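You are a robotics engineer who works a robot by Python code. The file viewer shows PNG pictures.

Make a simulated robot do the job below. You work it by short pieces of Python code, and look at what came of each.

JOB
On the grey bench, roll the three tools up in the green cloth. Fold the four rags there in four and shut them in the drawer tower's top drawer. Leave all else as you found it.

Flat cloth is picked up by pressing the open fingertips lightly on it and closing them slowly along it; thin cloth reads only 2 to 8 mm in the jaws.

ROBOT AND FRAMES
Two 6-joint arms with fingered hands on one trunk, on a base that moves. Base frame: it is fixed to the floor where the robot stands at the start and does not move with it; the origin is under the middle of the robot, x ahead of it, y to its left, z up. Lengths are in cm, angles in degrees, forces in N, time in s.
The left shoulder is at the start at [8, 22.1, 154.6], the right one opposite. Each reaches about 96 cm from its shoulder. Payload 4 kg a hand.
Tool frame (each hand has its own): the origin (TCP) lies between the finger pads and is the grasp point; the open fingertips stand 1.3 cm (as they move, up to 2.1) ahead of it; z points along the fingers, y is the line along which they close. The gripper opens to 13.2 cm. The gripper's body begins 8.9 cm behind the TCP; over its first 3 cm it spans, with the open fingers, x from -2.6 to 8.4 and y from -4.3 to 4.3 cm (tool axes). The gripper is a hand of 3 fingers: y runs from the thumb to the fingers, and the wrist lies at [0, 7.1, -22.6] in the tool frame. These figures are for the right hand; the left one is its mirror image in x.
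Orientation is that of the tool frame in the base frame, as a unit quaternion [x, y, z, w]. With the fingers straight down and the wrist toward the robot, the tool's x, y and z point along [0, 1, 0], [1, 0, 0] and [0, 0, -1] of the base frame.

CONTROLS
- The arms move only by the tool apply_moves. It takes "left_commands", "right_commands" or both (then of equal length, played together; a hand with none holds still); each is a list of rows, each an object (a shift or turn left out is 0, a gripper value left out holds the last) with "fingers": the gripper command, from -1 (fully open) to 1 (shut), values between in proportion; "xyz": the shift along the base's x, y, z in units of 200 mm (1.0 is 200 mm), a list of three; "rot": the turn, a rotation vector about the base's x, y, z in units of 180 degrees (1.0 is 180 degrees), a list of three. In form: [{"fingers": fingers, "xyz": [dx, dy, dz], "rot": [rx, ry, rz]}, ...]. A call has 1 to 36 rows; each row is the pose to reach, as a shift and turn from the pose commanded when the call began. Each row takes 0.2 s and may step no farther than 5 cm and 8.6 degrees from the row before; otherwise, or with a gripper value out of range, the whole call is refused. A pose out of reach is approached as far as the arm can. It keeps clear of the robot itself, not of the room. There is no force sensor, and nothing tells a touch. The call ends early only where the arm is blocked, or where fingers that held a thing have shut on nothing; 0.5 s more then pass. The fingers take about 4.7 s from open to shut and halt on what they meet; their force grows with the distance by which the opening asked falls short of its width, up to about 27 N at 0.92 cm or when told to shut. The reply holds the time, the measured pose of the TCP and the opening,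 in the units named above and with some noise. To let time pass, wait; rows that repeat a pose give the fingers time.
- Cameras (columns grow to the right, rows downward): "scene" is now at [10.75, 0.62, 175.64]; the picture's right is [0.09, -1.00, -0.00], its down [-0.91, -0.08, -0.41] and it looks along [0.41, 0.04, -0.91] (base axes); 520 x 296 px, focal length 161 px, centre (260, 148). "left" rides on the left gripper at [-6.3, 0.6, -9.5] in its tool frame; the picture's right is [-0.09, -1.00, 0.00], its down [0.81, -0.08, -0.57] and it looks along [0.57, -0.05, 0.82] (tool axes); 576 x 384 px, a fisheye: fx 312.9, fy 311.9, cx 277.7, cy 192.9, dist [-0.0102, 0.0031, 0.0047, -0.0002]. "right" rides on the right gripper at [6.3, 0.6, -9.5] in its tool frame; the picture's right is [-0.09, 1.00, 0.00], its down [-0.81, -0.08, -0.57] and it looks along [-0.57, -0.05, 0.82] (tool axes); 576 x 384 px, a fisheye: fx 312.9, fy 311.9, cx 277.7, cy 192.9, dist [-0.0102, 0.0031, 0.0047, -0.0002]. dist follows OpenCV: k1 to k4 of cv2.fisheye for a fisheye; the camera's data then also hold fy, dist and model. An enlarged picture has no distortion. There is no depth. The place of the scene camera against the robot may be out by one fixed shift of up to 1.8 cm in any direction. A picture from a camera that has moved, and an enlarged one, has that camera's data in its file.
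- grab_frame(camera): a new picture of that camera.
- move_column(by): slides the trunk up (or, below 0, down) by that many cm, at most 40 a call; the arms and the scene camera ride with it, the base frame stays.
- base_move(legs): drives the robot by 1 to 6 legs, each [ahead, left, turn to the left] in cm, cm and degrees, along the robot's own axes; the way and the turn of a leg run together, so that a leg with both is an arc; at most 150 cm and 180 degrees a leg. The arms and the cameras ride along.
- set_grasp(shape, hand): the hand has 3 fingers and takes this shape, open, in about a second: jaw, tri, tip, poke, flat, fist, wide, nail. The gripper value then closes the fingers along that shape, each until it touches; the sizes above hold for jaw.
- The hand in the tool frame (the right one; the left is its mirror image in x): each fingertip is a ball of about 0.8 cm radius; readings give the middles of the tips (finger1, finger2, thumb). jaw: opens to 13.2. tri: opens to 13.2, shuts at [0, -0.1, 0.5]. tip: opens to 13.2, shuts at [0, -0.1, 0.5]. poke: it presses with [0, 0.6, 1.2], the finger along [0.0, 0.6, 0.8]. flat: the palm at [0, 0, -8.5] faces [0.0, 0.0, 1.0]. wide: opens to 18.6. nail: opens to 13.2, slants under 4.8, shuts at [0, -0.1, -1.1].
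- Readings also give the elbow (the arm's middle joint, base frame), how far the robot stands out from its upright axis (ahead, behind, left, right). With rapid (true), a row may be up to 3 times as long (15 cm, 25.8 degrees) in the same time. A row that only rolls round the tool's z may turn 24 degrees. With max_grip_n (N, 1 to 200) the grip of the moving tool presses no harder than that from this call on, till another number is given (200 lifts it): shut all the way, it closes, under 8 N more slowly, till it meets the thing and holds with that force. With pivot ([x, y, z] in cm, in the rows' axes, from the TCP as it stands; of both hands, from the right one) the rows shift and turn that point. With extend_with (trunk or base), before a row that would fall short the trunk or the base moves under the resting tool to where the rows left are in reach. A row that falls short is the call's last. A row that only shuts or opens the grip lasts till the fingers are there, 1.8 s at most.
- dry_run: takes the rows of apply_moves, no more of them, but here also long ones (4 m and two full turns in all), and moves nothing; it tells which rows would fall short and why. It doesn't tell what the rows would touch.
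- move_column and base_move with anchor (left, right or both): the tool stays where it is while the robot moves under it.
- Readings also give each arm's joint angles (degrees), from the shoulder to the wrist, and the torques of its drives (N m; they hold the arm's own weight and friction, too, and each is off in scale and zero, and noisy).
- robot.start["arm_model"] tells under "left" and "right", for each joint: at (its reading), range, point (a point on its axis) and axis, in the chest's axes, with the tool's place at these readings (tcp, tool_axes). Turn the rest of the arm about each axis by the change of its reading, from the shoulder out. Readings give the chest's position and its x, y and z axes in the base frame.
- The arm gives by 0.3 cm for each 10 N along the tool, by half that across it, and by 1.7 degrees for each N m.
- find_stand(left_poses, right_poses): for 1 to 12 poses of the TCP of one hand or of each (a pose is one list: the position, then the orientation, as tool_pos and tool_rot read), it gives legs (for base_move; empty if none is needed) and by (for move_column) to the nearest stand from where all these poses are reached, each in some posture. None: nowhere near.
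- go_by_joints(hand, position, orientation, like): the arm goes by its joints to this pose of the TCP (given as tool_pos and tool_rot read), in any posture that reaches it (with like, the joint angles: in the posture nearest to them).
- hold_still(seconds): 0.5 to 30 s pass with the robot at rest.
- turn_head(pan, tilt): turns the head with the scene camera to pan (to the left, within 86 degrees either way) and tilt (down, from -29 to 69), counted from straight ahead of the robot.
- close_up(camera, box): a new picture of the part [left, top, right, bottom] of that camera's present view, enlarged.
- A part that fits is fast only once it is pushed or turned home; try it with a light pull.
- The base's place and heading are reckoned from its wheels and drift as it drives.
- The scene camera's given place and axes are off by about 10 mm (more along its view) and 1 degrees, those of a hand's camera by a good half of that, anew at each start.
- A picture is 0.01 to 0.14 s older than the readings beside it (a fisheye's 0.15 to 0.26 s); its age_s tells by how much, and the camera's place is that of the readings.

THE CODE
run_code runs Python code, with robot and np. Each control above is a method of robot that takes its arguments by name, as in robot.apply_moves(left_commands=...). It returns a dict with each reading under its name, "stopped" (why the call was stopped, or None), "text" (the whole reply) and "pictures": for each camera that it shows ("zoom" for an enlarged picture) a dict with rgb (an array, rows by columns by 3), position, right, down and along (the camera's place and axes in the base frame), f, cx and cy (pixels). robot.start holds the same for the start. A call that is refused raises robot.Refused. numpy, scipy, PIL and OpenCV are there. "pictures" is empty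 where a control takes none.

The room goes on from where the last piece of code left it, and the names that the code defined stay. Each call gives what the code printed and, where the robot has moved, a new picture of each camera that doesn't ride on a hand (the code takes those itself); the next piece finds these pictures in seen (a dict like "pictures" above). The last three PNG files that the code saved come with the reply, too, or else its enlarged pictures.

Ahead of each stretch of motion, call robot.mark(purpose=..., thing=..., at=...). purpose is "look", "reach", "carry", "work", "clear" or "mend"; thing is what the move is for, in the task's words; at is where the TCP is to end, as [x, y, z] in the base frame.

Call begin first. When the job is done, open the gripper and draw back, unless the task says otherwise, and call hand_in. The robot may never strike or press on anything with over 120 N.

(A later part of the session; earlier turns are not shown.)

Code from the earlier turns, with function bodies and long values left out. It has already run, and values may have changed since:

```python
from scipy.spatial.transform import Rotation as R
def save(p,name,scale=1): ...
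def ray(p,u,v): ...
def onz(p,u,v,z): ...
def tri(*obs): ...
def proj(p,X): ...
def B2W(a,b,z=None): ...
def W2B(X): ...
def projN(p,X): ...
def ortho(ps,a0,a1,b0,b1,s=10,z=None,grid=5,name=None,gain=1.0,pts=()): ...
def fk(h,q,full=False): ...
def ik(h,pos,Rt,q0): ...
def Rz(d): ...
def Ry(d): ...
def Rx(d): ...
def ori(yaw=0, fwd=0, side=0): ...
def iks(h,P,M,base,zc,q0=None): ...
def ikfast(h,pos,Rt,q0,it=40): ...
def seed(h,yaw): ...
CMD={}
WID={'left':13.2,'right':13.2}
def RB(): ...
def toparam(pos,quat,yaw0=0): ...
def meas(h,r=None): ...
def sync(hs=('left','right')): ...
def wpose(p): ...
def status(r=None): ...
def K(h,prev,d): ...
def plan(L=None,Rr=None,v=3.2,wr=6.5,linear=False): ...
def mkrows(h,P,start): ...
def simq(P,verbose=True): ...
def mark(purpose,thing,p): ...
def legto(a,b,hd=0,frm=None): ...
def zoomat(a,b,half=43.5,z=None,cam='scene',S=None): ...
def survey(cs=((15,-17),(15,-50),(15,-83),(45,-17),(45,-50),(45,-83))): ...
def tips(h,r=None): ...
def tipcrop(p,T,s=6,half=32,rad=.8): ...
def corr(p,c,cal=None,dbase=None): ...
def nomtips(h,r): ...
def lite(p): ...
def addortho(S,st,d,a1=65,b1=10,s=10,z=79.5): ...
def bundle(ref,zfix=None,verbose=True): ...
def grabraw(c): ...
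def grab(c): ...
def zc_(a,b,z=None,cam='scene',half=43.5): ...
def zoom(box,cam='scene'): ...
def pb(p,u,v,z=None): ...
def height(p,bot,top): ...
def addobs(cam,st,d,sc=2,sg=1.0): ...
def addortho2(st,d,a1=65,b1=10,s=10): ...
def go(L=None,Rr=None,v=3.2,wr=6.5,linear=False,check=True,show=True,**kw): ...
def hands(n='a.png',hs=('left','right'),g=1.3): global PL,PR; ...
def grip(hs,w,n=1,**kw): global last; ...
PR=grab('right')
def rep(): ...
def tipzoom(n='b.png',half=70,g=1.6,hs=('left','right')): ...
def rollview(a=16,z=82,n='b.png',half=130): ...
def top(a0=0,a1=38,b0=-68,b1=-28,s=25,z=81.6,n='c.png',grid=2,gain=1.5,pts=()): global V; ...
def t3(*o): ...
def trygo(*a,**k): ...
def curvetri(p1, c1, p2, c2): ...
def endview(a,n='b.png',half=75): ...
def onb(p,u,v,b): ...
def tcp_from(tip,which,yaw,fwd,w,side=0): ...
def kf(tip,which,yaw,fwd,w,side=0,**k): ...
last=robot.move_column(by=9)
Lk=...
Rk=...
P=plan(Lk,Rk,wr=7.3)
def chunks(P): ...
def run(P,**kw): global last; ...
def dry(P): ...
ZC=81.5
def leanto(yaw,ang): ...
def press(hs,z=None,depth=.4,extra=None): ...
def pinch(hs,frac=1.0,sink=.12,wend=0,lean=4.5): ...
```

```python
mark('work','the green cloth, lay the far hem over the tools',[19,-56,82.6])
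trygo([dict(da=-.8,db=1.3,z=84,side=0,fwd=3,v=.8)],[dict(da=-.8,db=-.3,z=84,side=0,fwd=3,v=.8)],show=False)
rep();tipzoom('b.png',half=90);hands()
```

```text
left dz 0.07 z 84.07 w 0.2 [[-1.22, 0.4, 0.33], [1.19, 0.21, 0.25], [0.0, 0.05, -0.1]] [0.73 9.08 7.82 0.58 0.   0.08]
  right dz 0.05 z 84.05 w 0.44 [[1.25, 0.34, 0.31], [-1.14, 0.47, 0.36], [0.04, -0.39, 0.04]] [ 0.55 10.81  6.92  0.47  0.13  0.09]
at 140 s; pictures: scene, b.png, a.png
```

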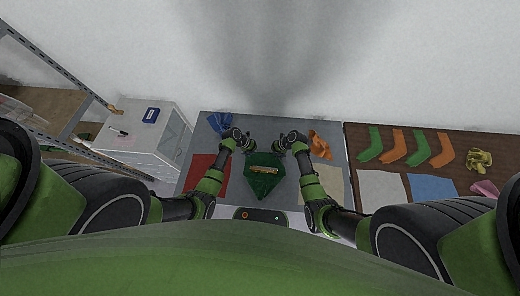

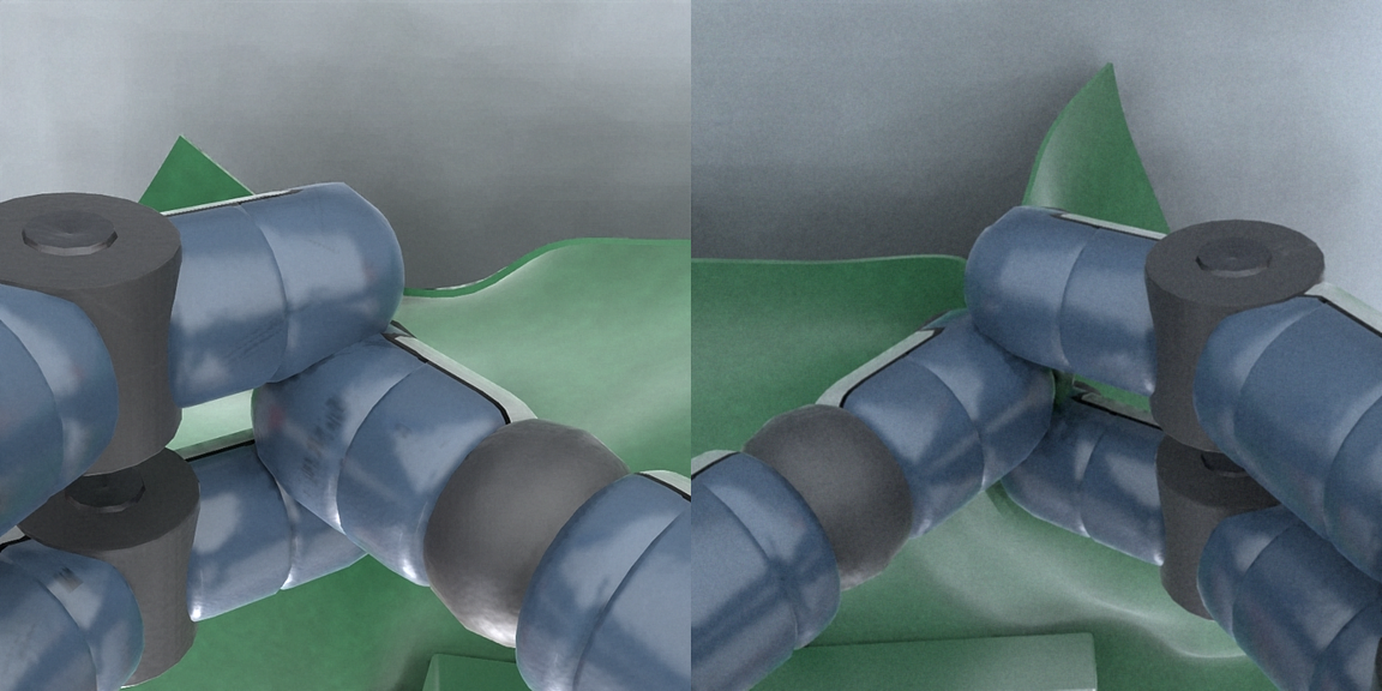

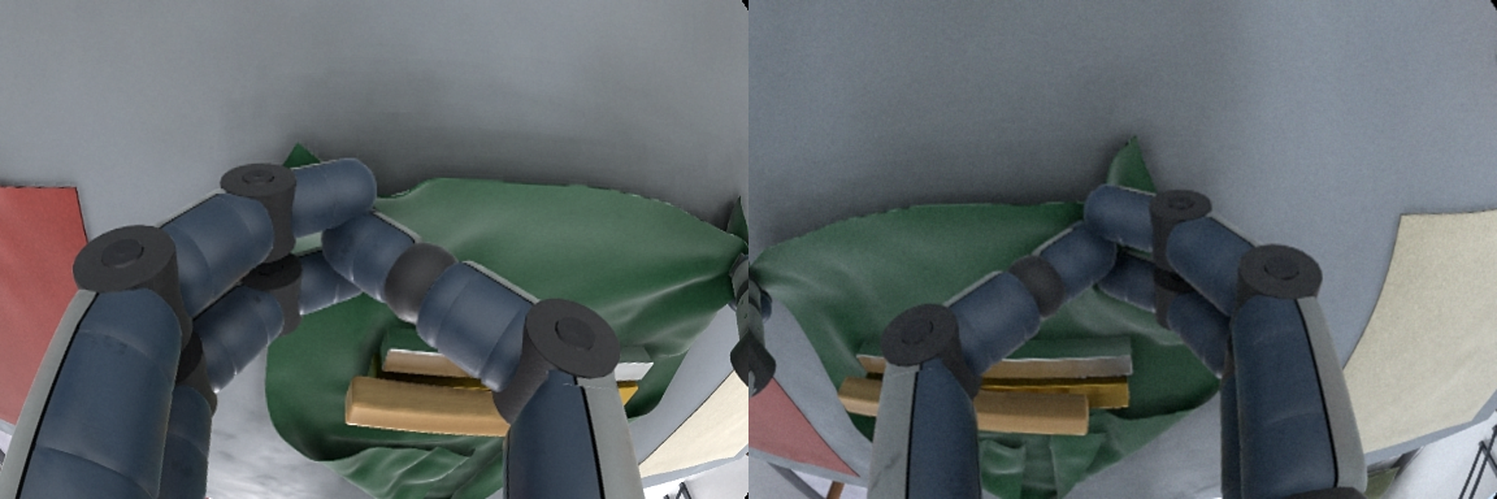

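```python
_=top(a0=0,a1=36,z=81.7);status()
```

```text
left at [ 30.24 -38.71  84.07  93.16   2.92   0.21] cmd [ 30.19 -38.75  84.    93.     3.     0.  ] w 0.2 q [-8, 1, 82, 40, -75, 93]
right at [ 30.93 -55.39  84.05 -90.22   2.92   0.12] cmd [ 30.9  -55.45  84.   -90.     3.     0.  ] w 0.44 q [-11, 3, 79, 40, -75, 92]
t 139.7 base [-17.04 -48.13] 0.0 chest z 152.05 stopped None
at 140 s; pictures: c.png
```

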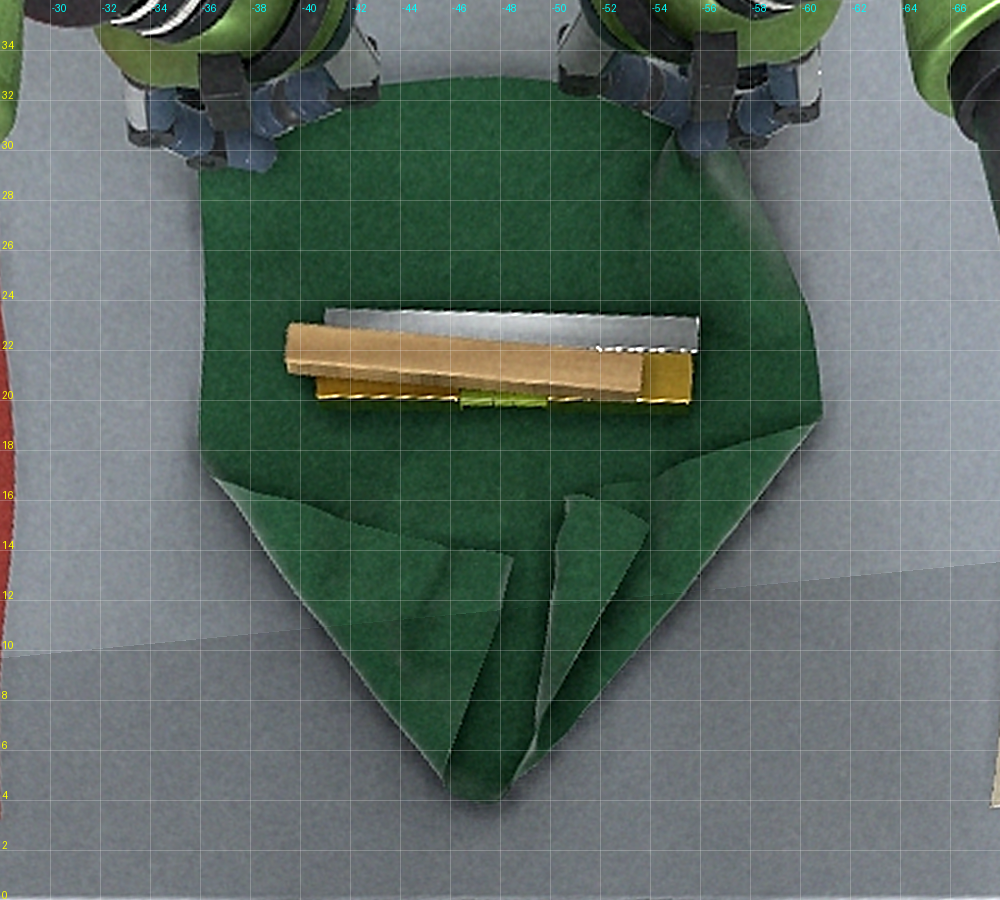

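```python
Lk=[dict(a=27.2,z=86.3,fwd=14,b=-39),dict(a=23.4,z=87.0,fwd=30),dict(a=20.1,z=85.5,fwd=46),dict(a=19.0,z=83.1,fwd=56)]
Rk=[dict(a=27.6,z=86.8,fwd=14),dict(a=23.2,z=87.5,fwd=30),dict(a=19.4,z=85.6,fwd=46),dict(a=18.1,z=82.7,fwd=56)]
P=plan(Lk,Rk,v=1.3,wr=5);simq(P)
trygo(Lk,Rk,v=1.3,wr=5,show=False);rep();hands();_=top(a0=0,a1=36,z=82)
```

```text
left rows 15 ik err 0.02 min [-33. -31.  85.  40. -74. -23.] max [ -9.  -1. 103. 133. -14.  92.] end [-33. -30.  86. 133. -14. -23.]
right rows 15 ik err 0.02 min [-42. -31.  83.  39. -74. -47.] max [-12.   1. 104. 159.  -7.  92.] end [-42. -29.  85. 159.  -9. -47.]
right hand would fall short: row 14, 15 (row 14: the arm can't take that pose from this posture; short by 0.6 cm and 2.0 degrees; another posture of the arm reaches the last pose; with extend_with the robot looks for a place from which the rows are in reach)
left fingertips at the last pose, as now bent (base frame): [[77.1, -81.9, 84.0], [75.9, -82.6, 82.1], [76.3, -82.6, 83.2]]
right fingertips at the last pose, as now bent (base frame): [[81.6, -98.7, 83.6], [80.3, -99.2, 81.6], [80.4, -98.2, 82.8]]
left rows 15 ik err 0.02 min [-33. -31.  85.  40. -74. -23.] max [ -9.  -1. 103. 133. -14.  92.] end [-33. -30.  86. 133. -14. -23.]
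right rows 15 ik err 0.02 min [-42. -31.  83.  39. -74. -47.] max [-12.   1. 104. 159.  -7.  92.] end [-42. -29.  85. 159.  -9. -47.]
EXC not reachable
  left dz 0.07 z 84.07 w 0.2 [[-1.22, 0.4, 0.33], [1.19, 0.21, 0.25], [0.0, 0.05, -0.1]] [0.73 9.08 7.82 0.58 0.   0.08]
  right dz 0.05 z 84.05 w 0.44 [[1.25, 0.34, 0.31], [-1.14, 0.47, 0.36], [0.04, -0.39, 0.04]] [ 0.55 10.81  6.92  0.47  0.13  0.09]
at 140 s; pictures: scene, a.png, c.png
```

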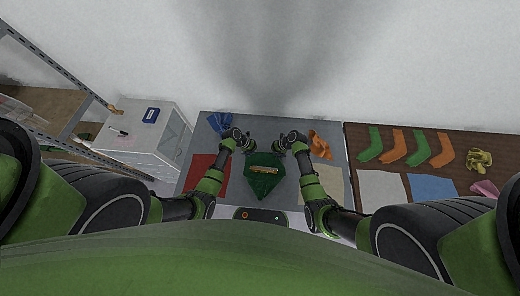

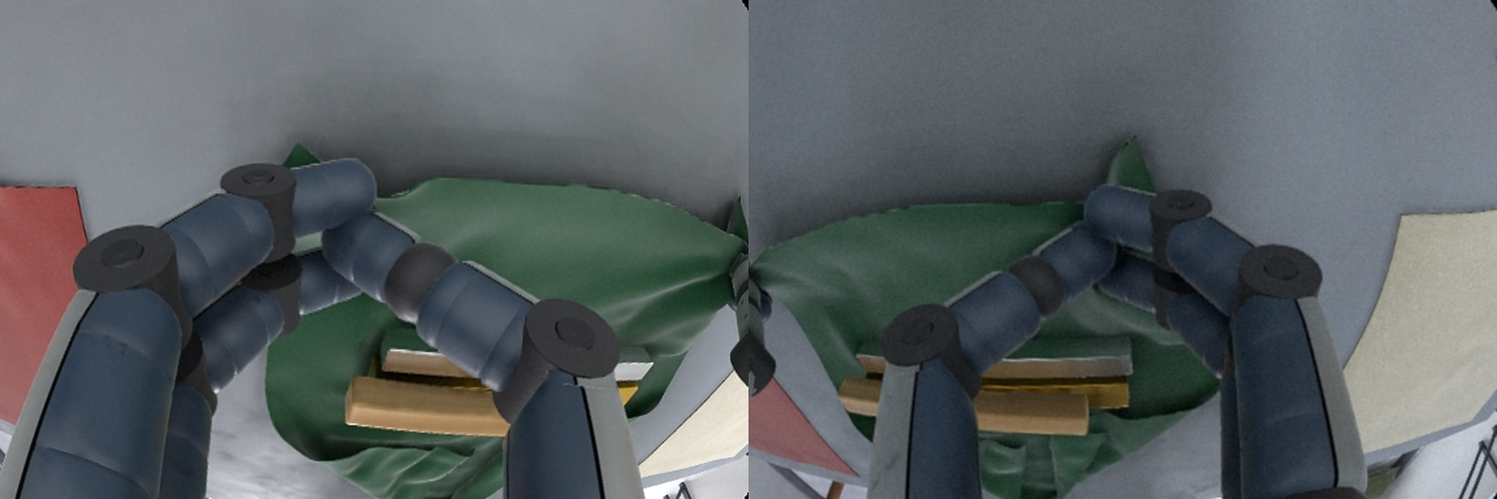

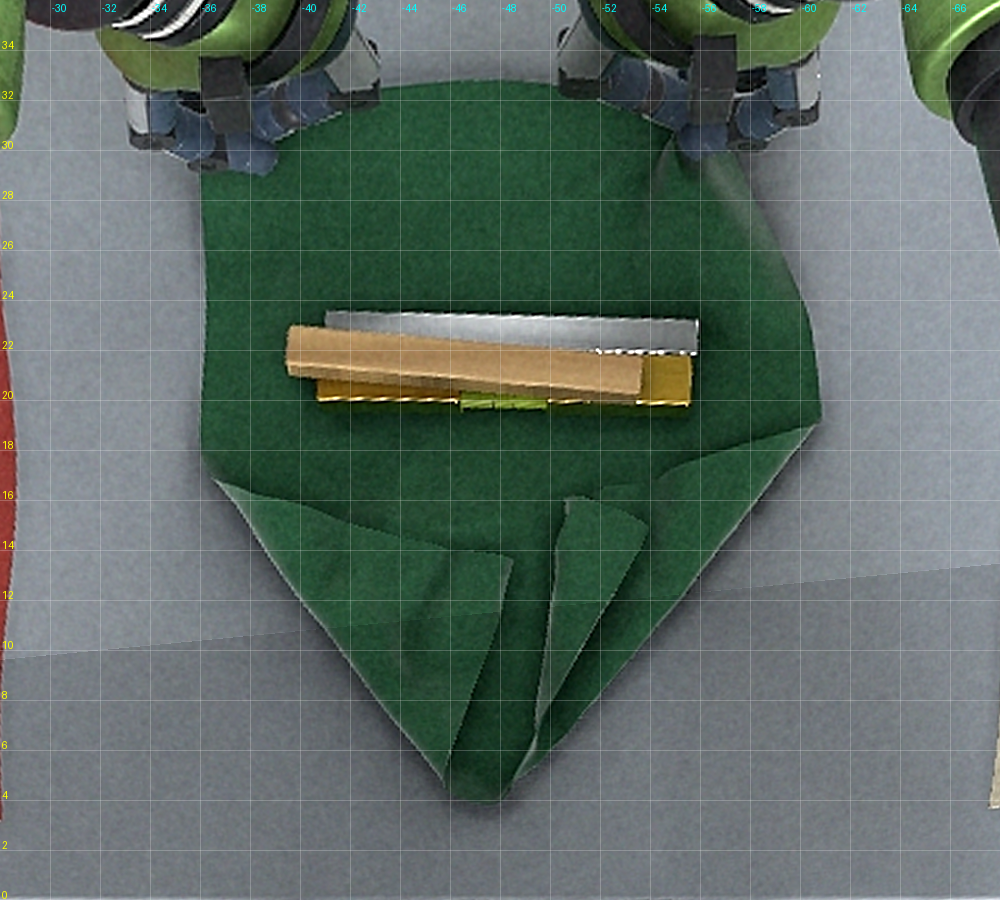

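```python
Lk=[dict(a=27.3,z=86.3,fwd=12,b=-39),dict(a=23.5,z=87.0,fwd=25),dict(a=20.3,z=85.6,fwd=37),dict(a=19.1,z=83.2,fwd=44)]
Rk=[dict(a=27.7,z=86.8,fwd=12),dict(a=23.3,z=87.5,fwd=25),dict(a=19.6,z=85.7,fwd=37),dict(a=18.2,z=82.8,fwd=44)]
P=plan(Lk,Rk,v=1.3,wr=4);simq(P)
if trygo(Lk,Rk,v=1.3,wr=4,show=False): rep();hands();_=top(a0=0,a1=36,z=82)
```

```text
left rows 15 ik err 0.01 min [-26. -30.  85.  40. -74.  45.] max [ -9.  -1. 104.  69. -21.  92.] end [-26. -30.  94.  69. -21.  45.]
right rows 15 ik err 0.02 min [-33. -30.  83.  38. -74.  55.] max [-12.   1. 104.  60. -16.  92.] end [-33. -29.  93.  60. -16.  55.]
  left dz 0.09 z 83.29 w 0.18 [[-1.22, 0.4, 0.33], [1.19, 0.21, 0.25], [0.0, 0.05, -0.1]] [ 1.02 -1.28  6.82  0.17  0.27 -0.01]
  right dz 0.16 z 82.96 w 0.47 [[1.19, 0.38, 0.23], [-1.16, 0.53, 0.32], [0.04, -0.39, 0.04]] [ 0.66 -3.43  5.09  0.05  0.05  0.27]
at 144 s; pictures: scene, a.png, c.png
```

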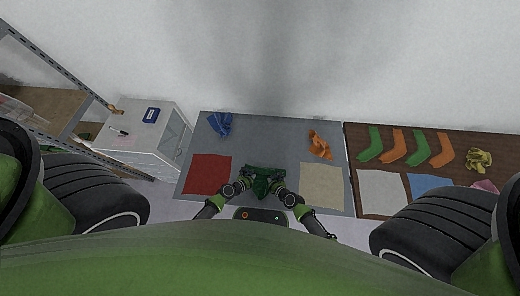

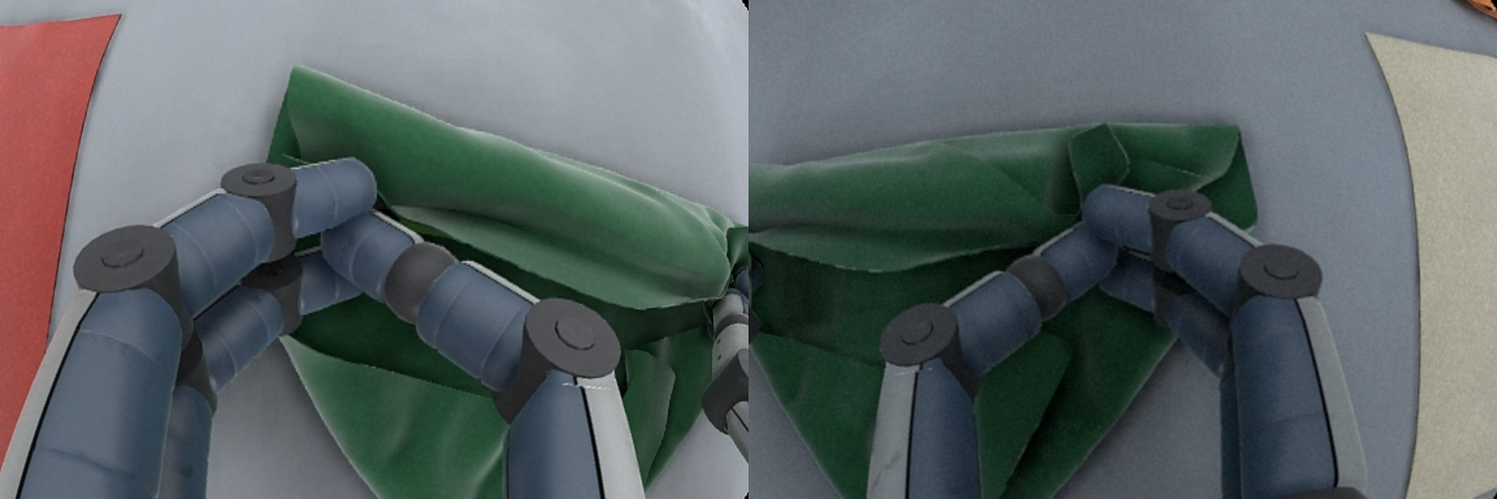

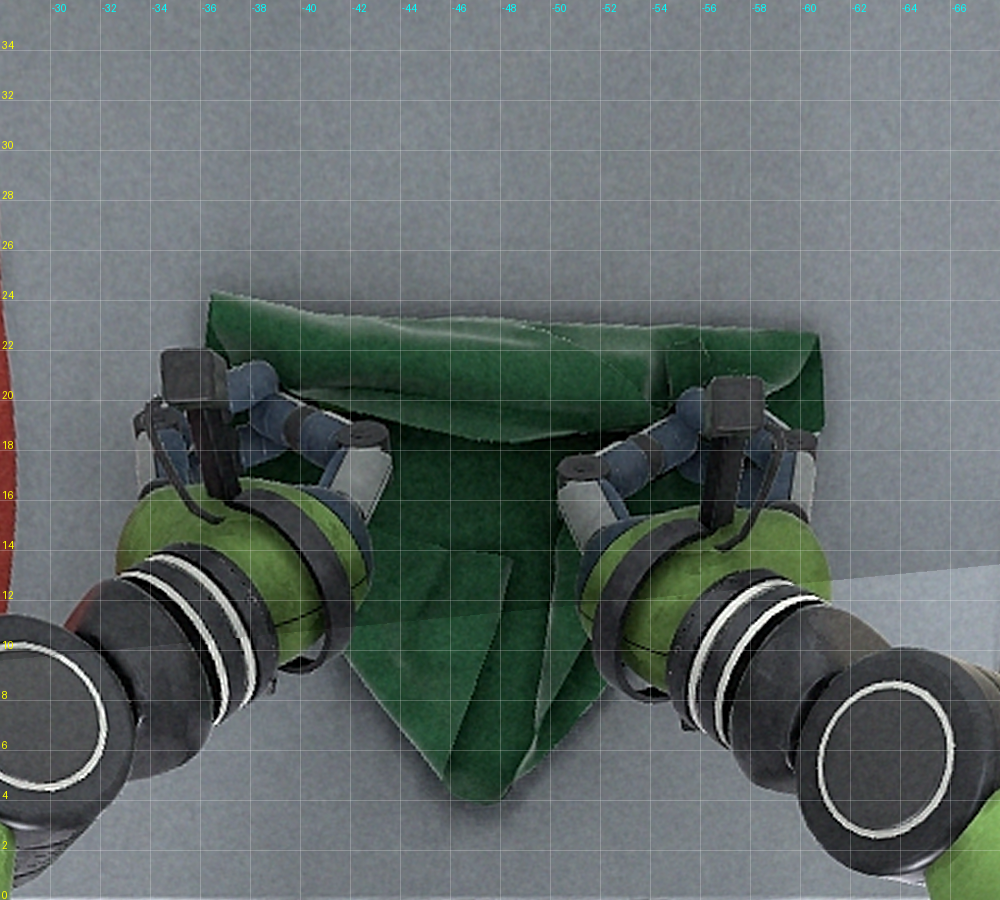

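```python
mark('clear','the green cloth, far hem',[13,-58,86])
go([dict(w=3,db=1.2,da=-.6,dz=-.2,n=6),dict(a=14.5,b=-37,z=86,fwd=20)],[dict(w=3,db=-1.4,da=-.6,dz=0,n=6),dict(a=14.5,b=-59,z=86,fwd=20)],v=2,show=False)
rep();hands();_=top(a0=0,a1=30,z=80.6)
```

```text
left dz 0.06 z 86.06 w 2.9 [[-1.23, 2.32, 0.55], [1.2, 2.34, 0.52], [0.09, -2.43, 0.37]] [-0.19 -1.14  7.88  0.39  0.19  0.1 ]
  right dz 0.09 z 86.09 w 2.95 [[1.21, 2.33, 0.52], [-1.23, 2.28, 0.47], [-0.04, -2.29, 0.38]] [ 0.59 -1.15  7.24  0.3   0.19  0.09]
at 147 s; pictures: scene, a.png, c.png
```

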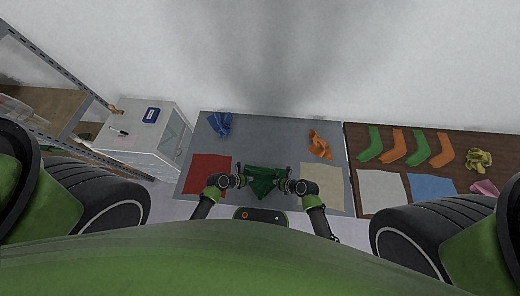

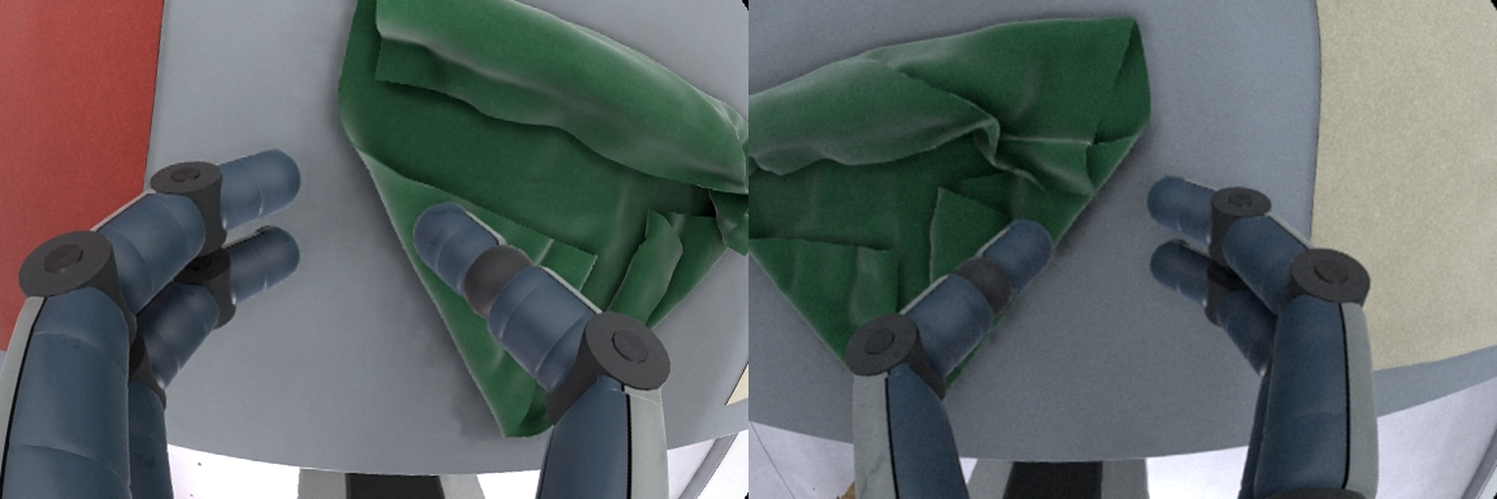

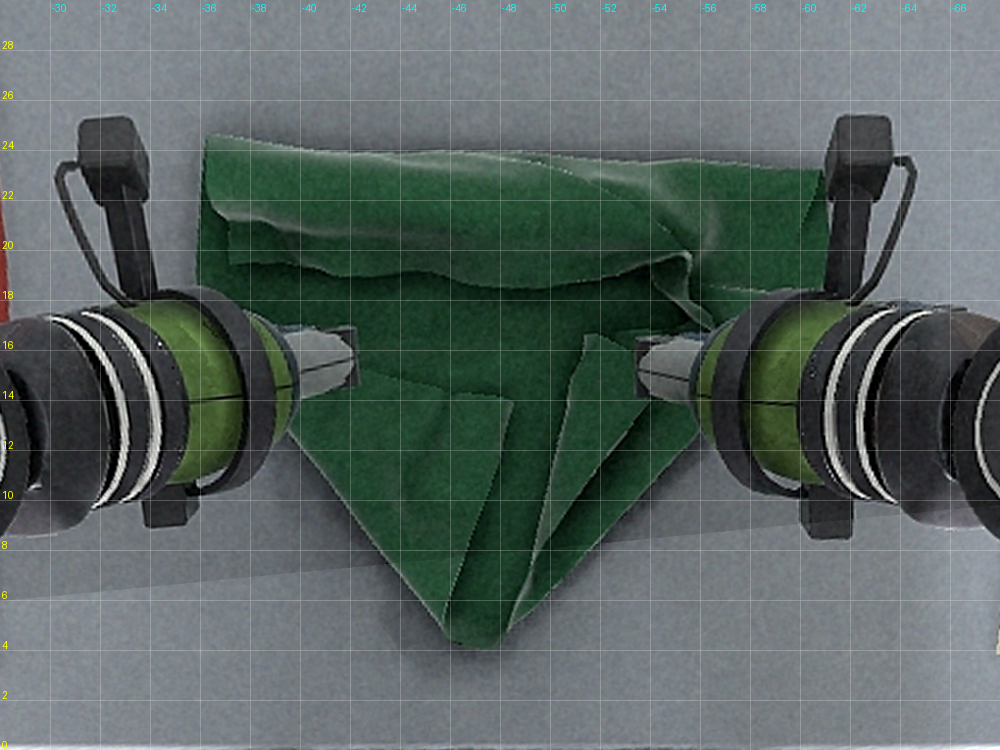

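```python
mark('mend','the green cloth, brush out the left corner',[3,-35,81.6])
Lk=[kf([12.6,-46,84],'fingers',92,3,2.6,-12),kf([12.3,-47.3,81.05],'fingers',92,0,2.6,-12,v=1)]
Rk=[dict(b=-64,a=15,fwd=10),dict(b=-65)]
go(Lk,Rk,v=2.5,show=False);rep();print([W2B(t) for t in tips('left')]);hands()
```

```text
left dz 0.12 z 82.10 w 2.65 [[-1.16, 2.1, 0.51], [1.21, 2.09, 0.51], [-0.02, -2.31, 0.39]] [0.74 3.03 7.16 0.73 0.02 0.09]
  right dz 0.07 z 86.07 w 2.95 [[1.21, 2.33, 0.52], [-1.23, 2.28, 0.47], [-0.04, -2.29, 0.38]] [ 0.67 -0.54  6.7   0.48 -0.01  0.06]
[array([ 13.5 , -47.23,  81.15]), array([ 11.13, -47.32,  81.17]), array([ 12.5 , -51.55,  82.2 ])]
at 149 s; pictures: scene, a.png
```

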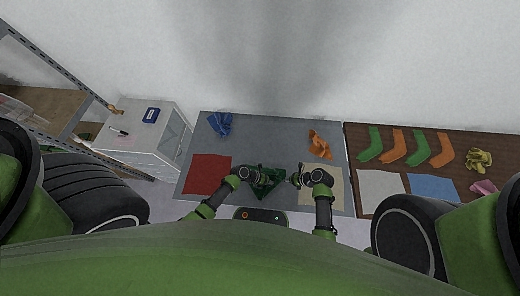

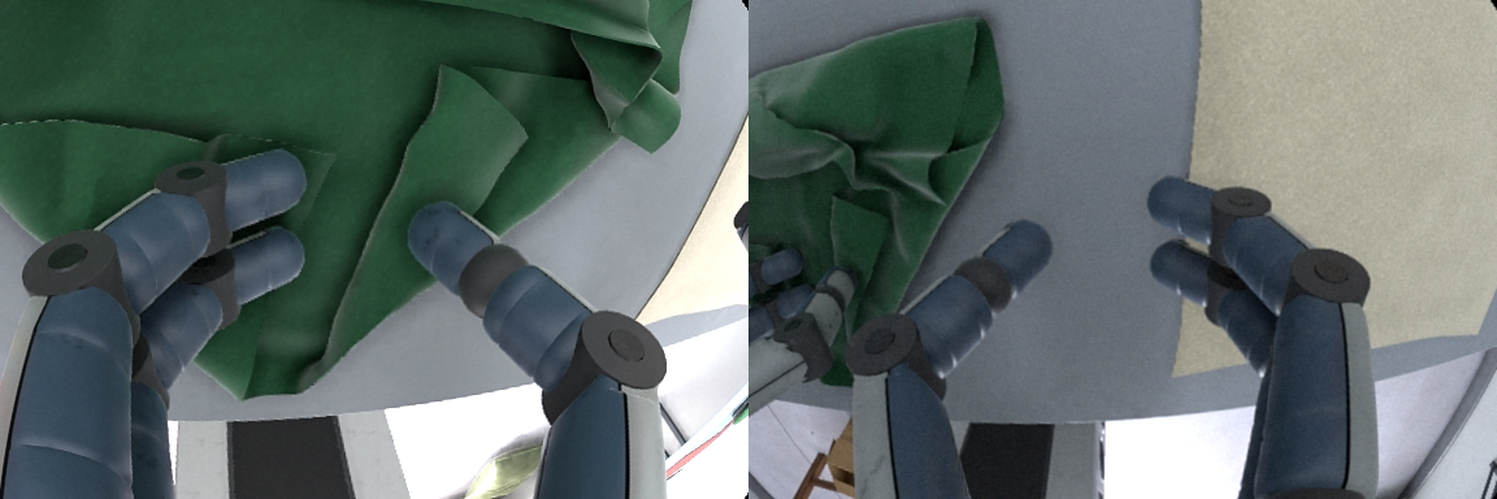

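```python
go([dict(da=-4.6,db=5.9,dz=-.03,v=1.2)],show=False);rep();hands()
go([dict(da=-4.9,db=6.3,dz=-.08,v=1.2)],show=False);rep();hands('b.png');_=top(a0=0,a1=30,z=80.6)
```

```text
left dz 0.08 z 82.03 w 2.64 [[-1.16, 2.1, 0.51], [1.21, 2.09, 0.51], [-0.02, -2.31, 0.39]] [-0.12 -1.22  7.33  0.56  0.04  0.17]
  right dz 0.08 z 86.08 w 2.95 [[1.21, 2.33, 0.52], [-1.23, 2.28, 0.47], [-0.04, -2.29, 0.38]] [ 0.31 -0.14  6.87  0.51  0.01  0.08]
  left dz 0.12 z 81.99 w 2.63 [[-1.16, 2.1, 0.51], [1.21, 2.09, 0.51], [-0.02, -2.31, 0.39]] [ 0.63 -3.68  6.71  0.61 -0.3   0.07]
  right dz 0.08 z 86.08 w 2.95 [[1.21, 2.33, 0.52], [-1.23, 2.28, 0.47], [-0.04, -2.29, 0.38]] [ 0.39 -0.02  6.79  0.51 -0.02  0.1 ]
at 153 s; pictures: scene, a.png, b.png, c.png
```

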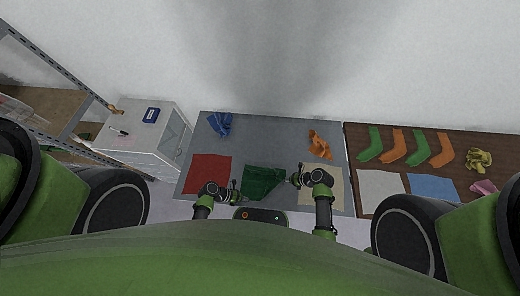

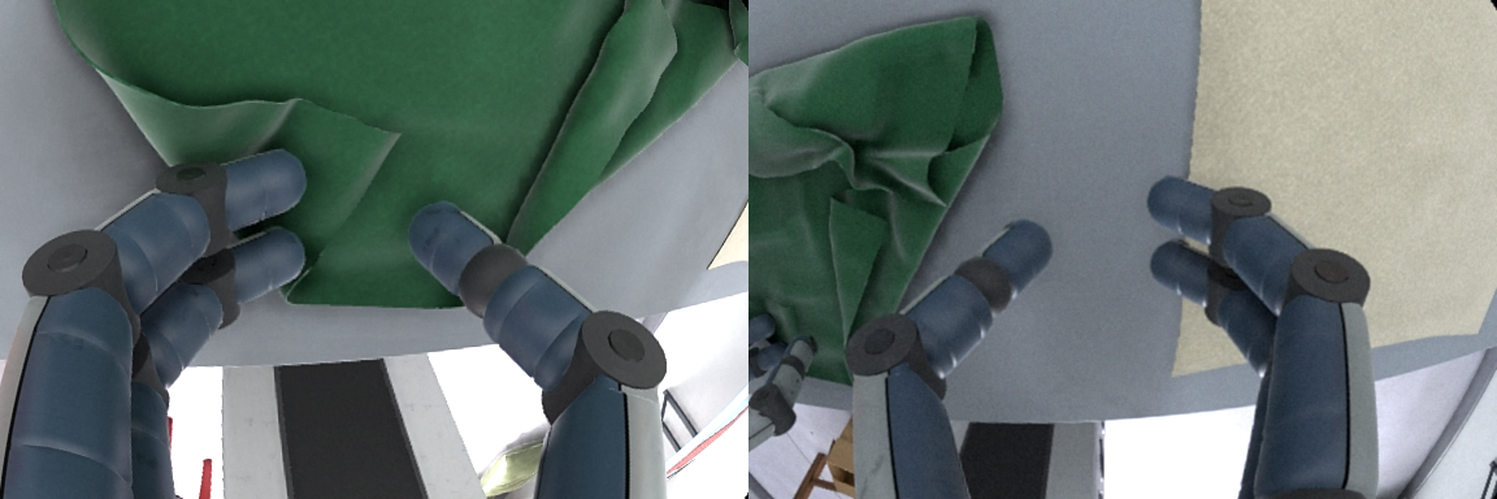

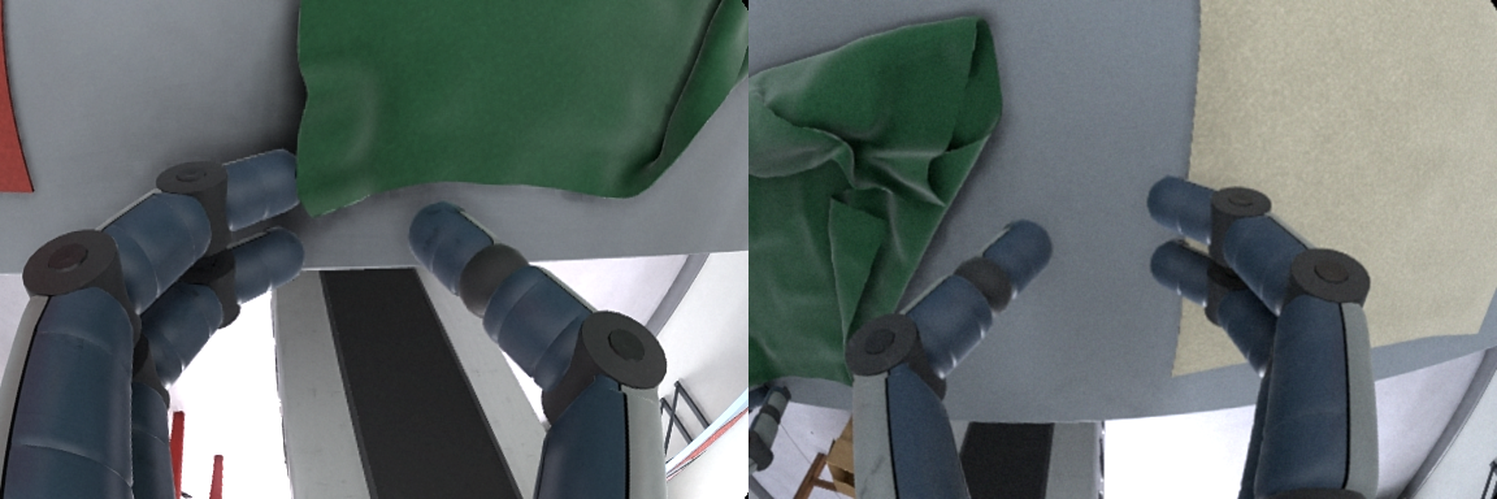

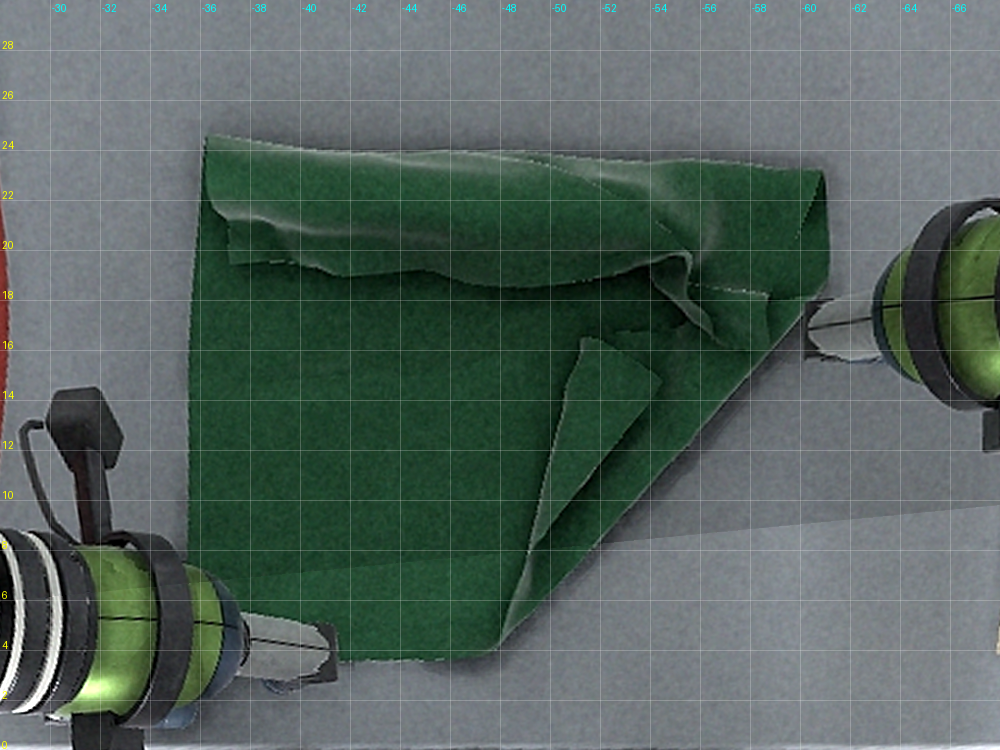

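```python
mark('mend','the green cloth, brush out the right corner',[3,-60,81.9])
go(None,[kf([13.9,-53.2,84],'fingers',-92,3,2.6,12),kf([13.7,-52.2,81.15],'fingers',-92,0,2.6,12,v=1)],v=2.5,show=False);rep()
go(None,[dict(da=-5.0,db=-4.4,dz=-.1,v=1.2)],show=False);rep();hands()
go(None,[dict(da=-5.2,db=-4.6,dz=-.1,v=1.2)],show=False);rep();hands('b.png');_=top(a0=0,a1=30,z=80.6)
```

```text
left dz 0.10 z 81.97 w 2.63 [[-1.16, 2.1, 0.51], [1.21, 2.09, 0.51], [-0.02, -2.31, 0.39]] [ 0.34 -3.57  6.54  0.7  -0.25  0.13]
  right dz 0.10 z 82.18 w 2.57 [[1.16, 2.09, 0.49], [-1.21, 2.11, 0.41], [0.0, -2.25, 0.42]] [0.58 3.03 6.57 0.67 0.1  0.04]
  left dz 0.11 z 81.98 w 2.63 [[-1.16, 2.1, 0.51], [1.21, 2.09, 0.51], [-0.02, -2.31, 0.39]] [ 0.26 -3.63  6.62  0.69 -0.24  0.15]
  right dz 0.02 z 82.00 w 2.57 [[1.16, 2.09, 0.49], [-1.21, 2.11, 0.41], [0.0, -2.25, 0.42]] [-0.17 -0.35  6.69  0.63 -0.04  0.14]
  left dz 0.12 z 81.99 w 2.63 [[-1.16, 2.1, 0.51], [1.21, 2.09, 0.51], [-0.02, -2.31, 0.39]] [ 0.42 -3.73  6.64  0.7  -0.24  0.14]
  right dz 0.09 z 81.97 w 2.57 [[1.16, 2.09, 0.49], [-1.21, 2.11, 0.41], [0.0, -2.25, 0.42]] [ 0.74 -3.65  6.38  0.55 -0.31  0.1 ]
at 160 s; pictures: scene, a.png, b.png, c.png
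```

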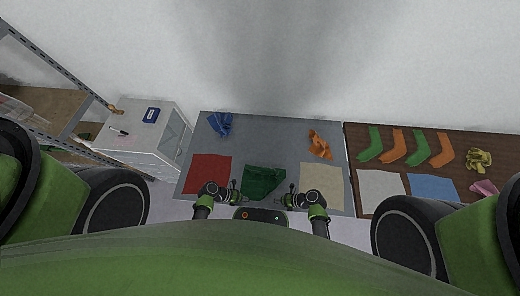

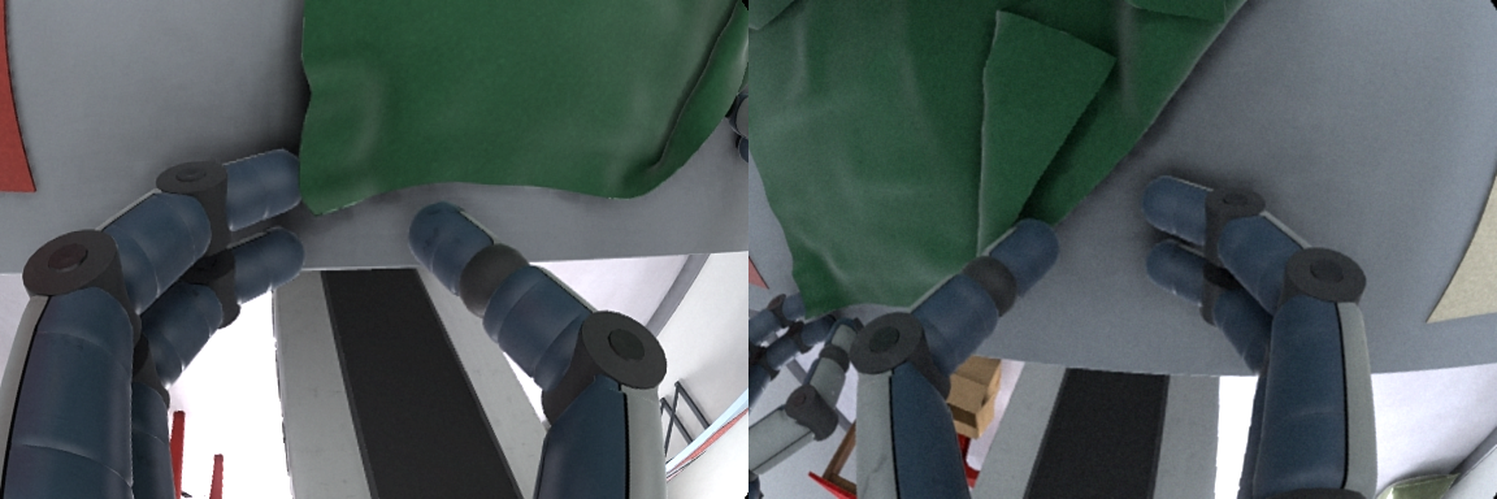

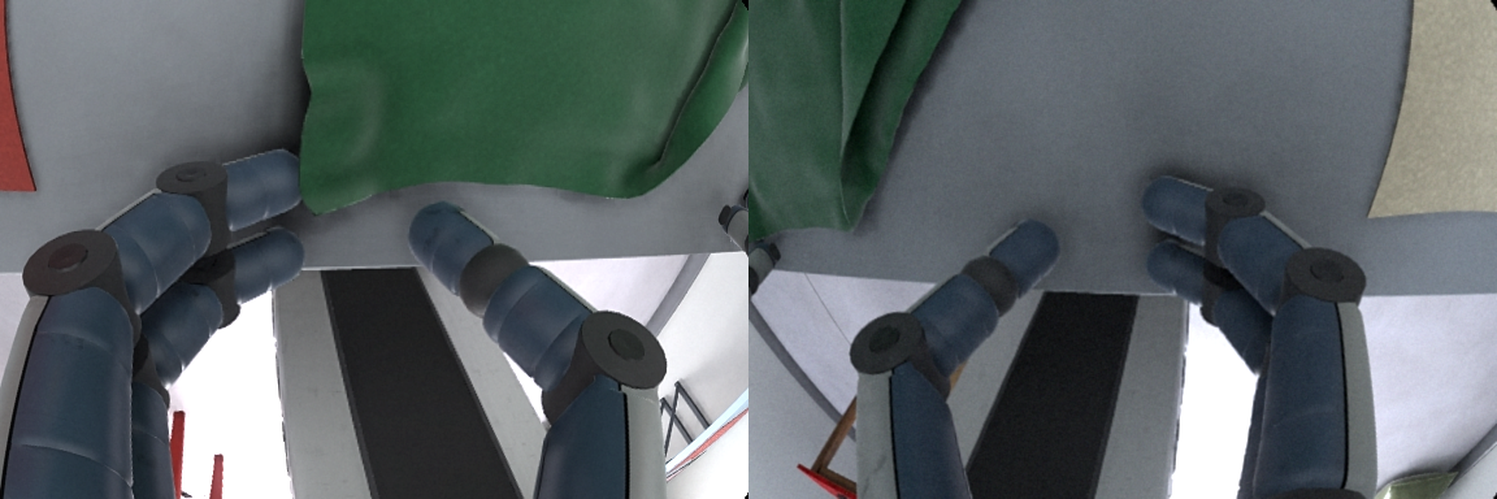

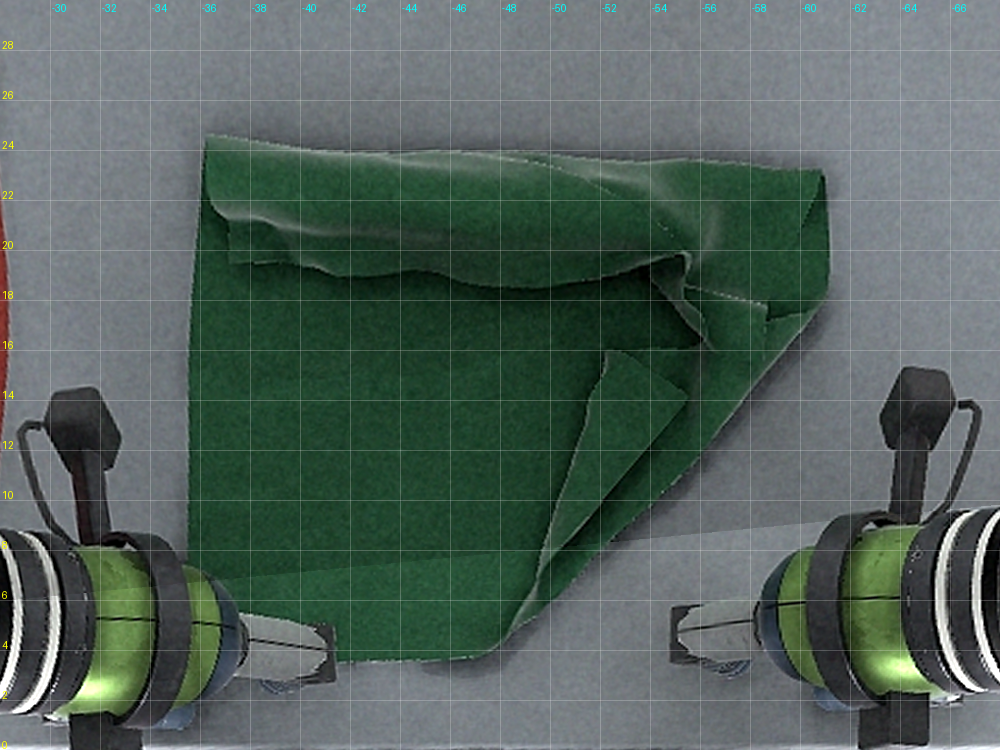

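```python
go(None,[dict(da=3,db=2,dz=2.5),kf([13.0,-53.4,83.3],'fingers',-108,0,2.6,12),kf([13.1,-53.2,80.98],'fingers',-108,0,2.6,12,v=1)],v=2.5,show=False);rep()
go(None,[dict(da=-3.0,db=-2.4,dz=-.03,v=1.0)],show=False);rep();hands()
```

```text
left dz 0.11 z 81.98 w 2.63 [[-1.16, 2.1, 0.51], [1.21, 2.09, 0.51], [-0.02, -2.31, 0.39]] [ 0.42 -3.43  6.44  0.7  -0.21  0.1 ]
  right dz 0.13 z 82.01 w 2.57 [[1.16, 2.09, 0.49], [-1.21, 2.11, 0.41], [0.0, -2.25, 0.42]] [0.26 1.58 6.   0.34 0.22 0.08]
  left dz 0.11 z 81.98 w 2.63 [[-1.16, 2.1, 0.51], [1.21, 2.09, 0.51], [-0.02, -2.31, 0.39]] [ 0.32 -3.84  6.63  0.74 -0.23  0.14]
  right dz 0.16 z 82.01 w 2.55 [[1.21, 1.99, 0.51], [-1.21, 2.11, 0.41], [0.0, -2.25, 0.42]] [ 0.29 -0.91  6.14  0.24 -0.16  0.21]
at 164 s; pictures: scene, a.png
```

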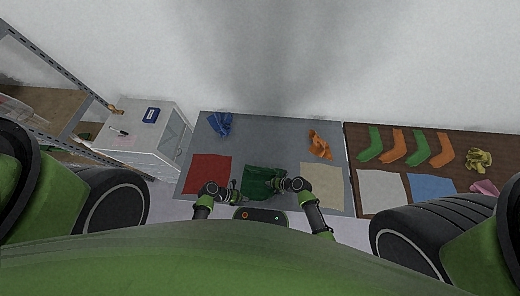

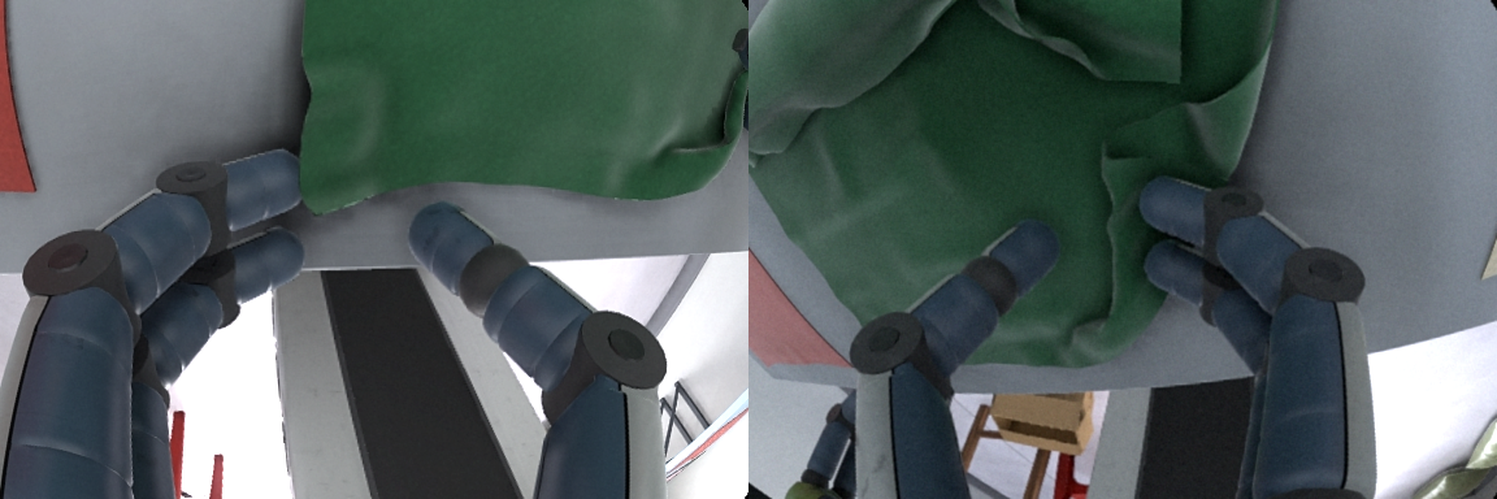

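```python
go(None,[dict(da=-6.0,db=-4.3,dz=-.04,yaw=-98,v=1.0)],show=False);rep();hands();_=top(a0=0,a1=30,z=80.6)
```

```text
left dz 0.11 z 81.98 w 2.63 [[-1.16, 2.1, 0.51], [1.21, 2.09, 0.51], [-0.02, -2.31, 0.39]] [ 0.27 -3.74  6.82  0.7  -0.23  0.13]
  right dz 0.10 z 81.91 w 2.56 [[1.17, 2.11, 0.47], [-1.21, 2.11, 0.41], [0.0, -2.25, 0.42]] [ 1.01 -4.03  5.38  0.21 -0.29  0.12]
at 166 s; pictures: scene, a.png, c.png
```

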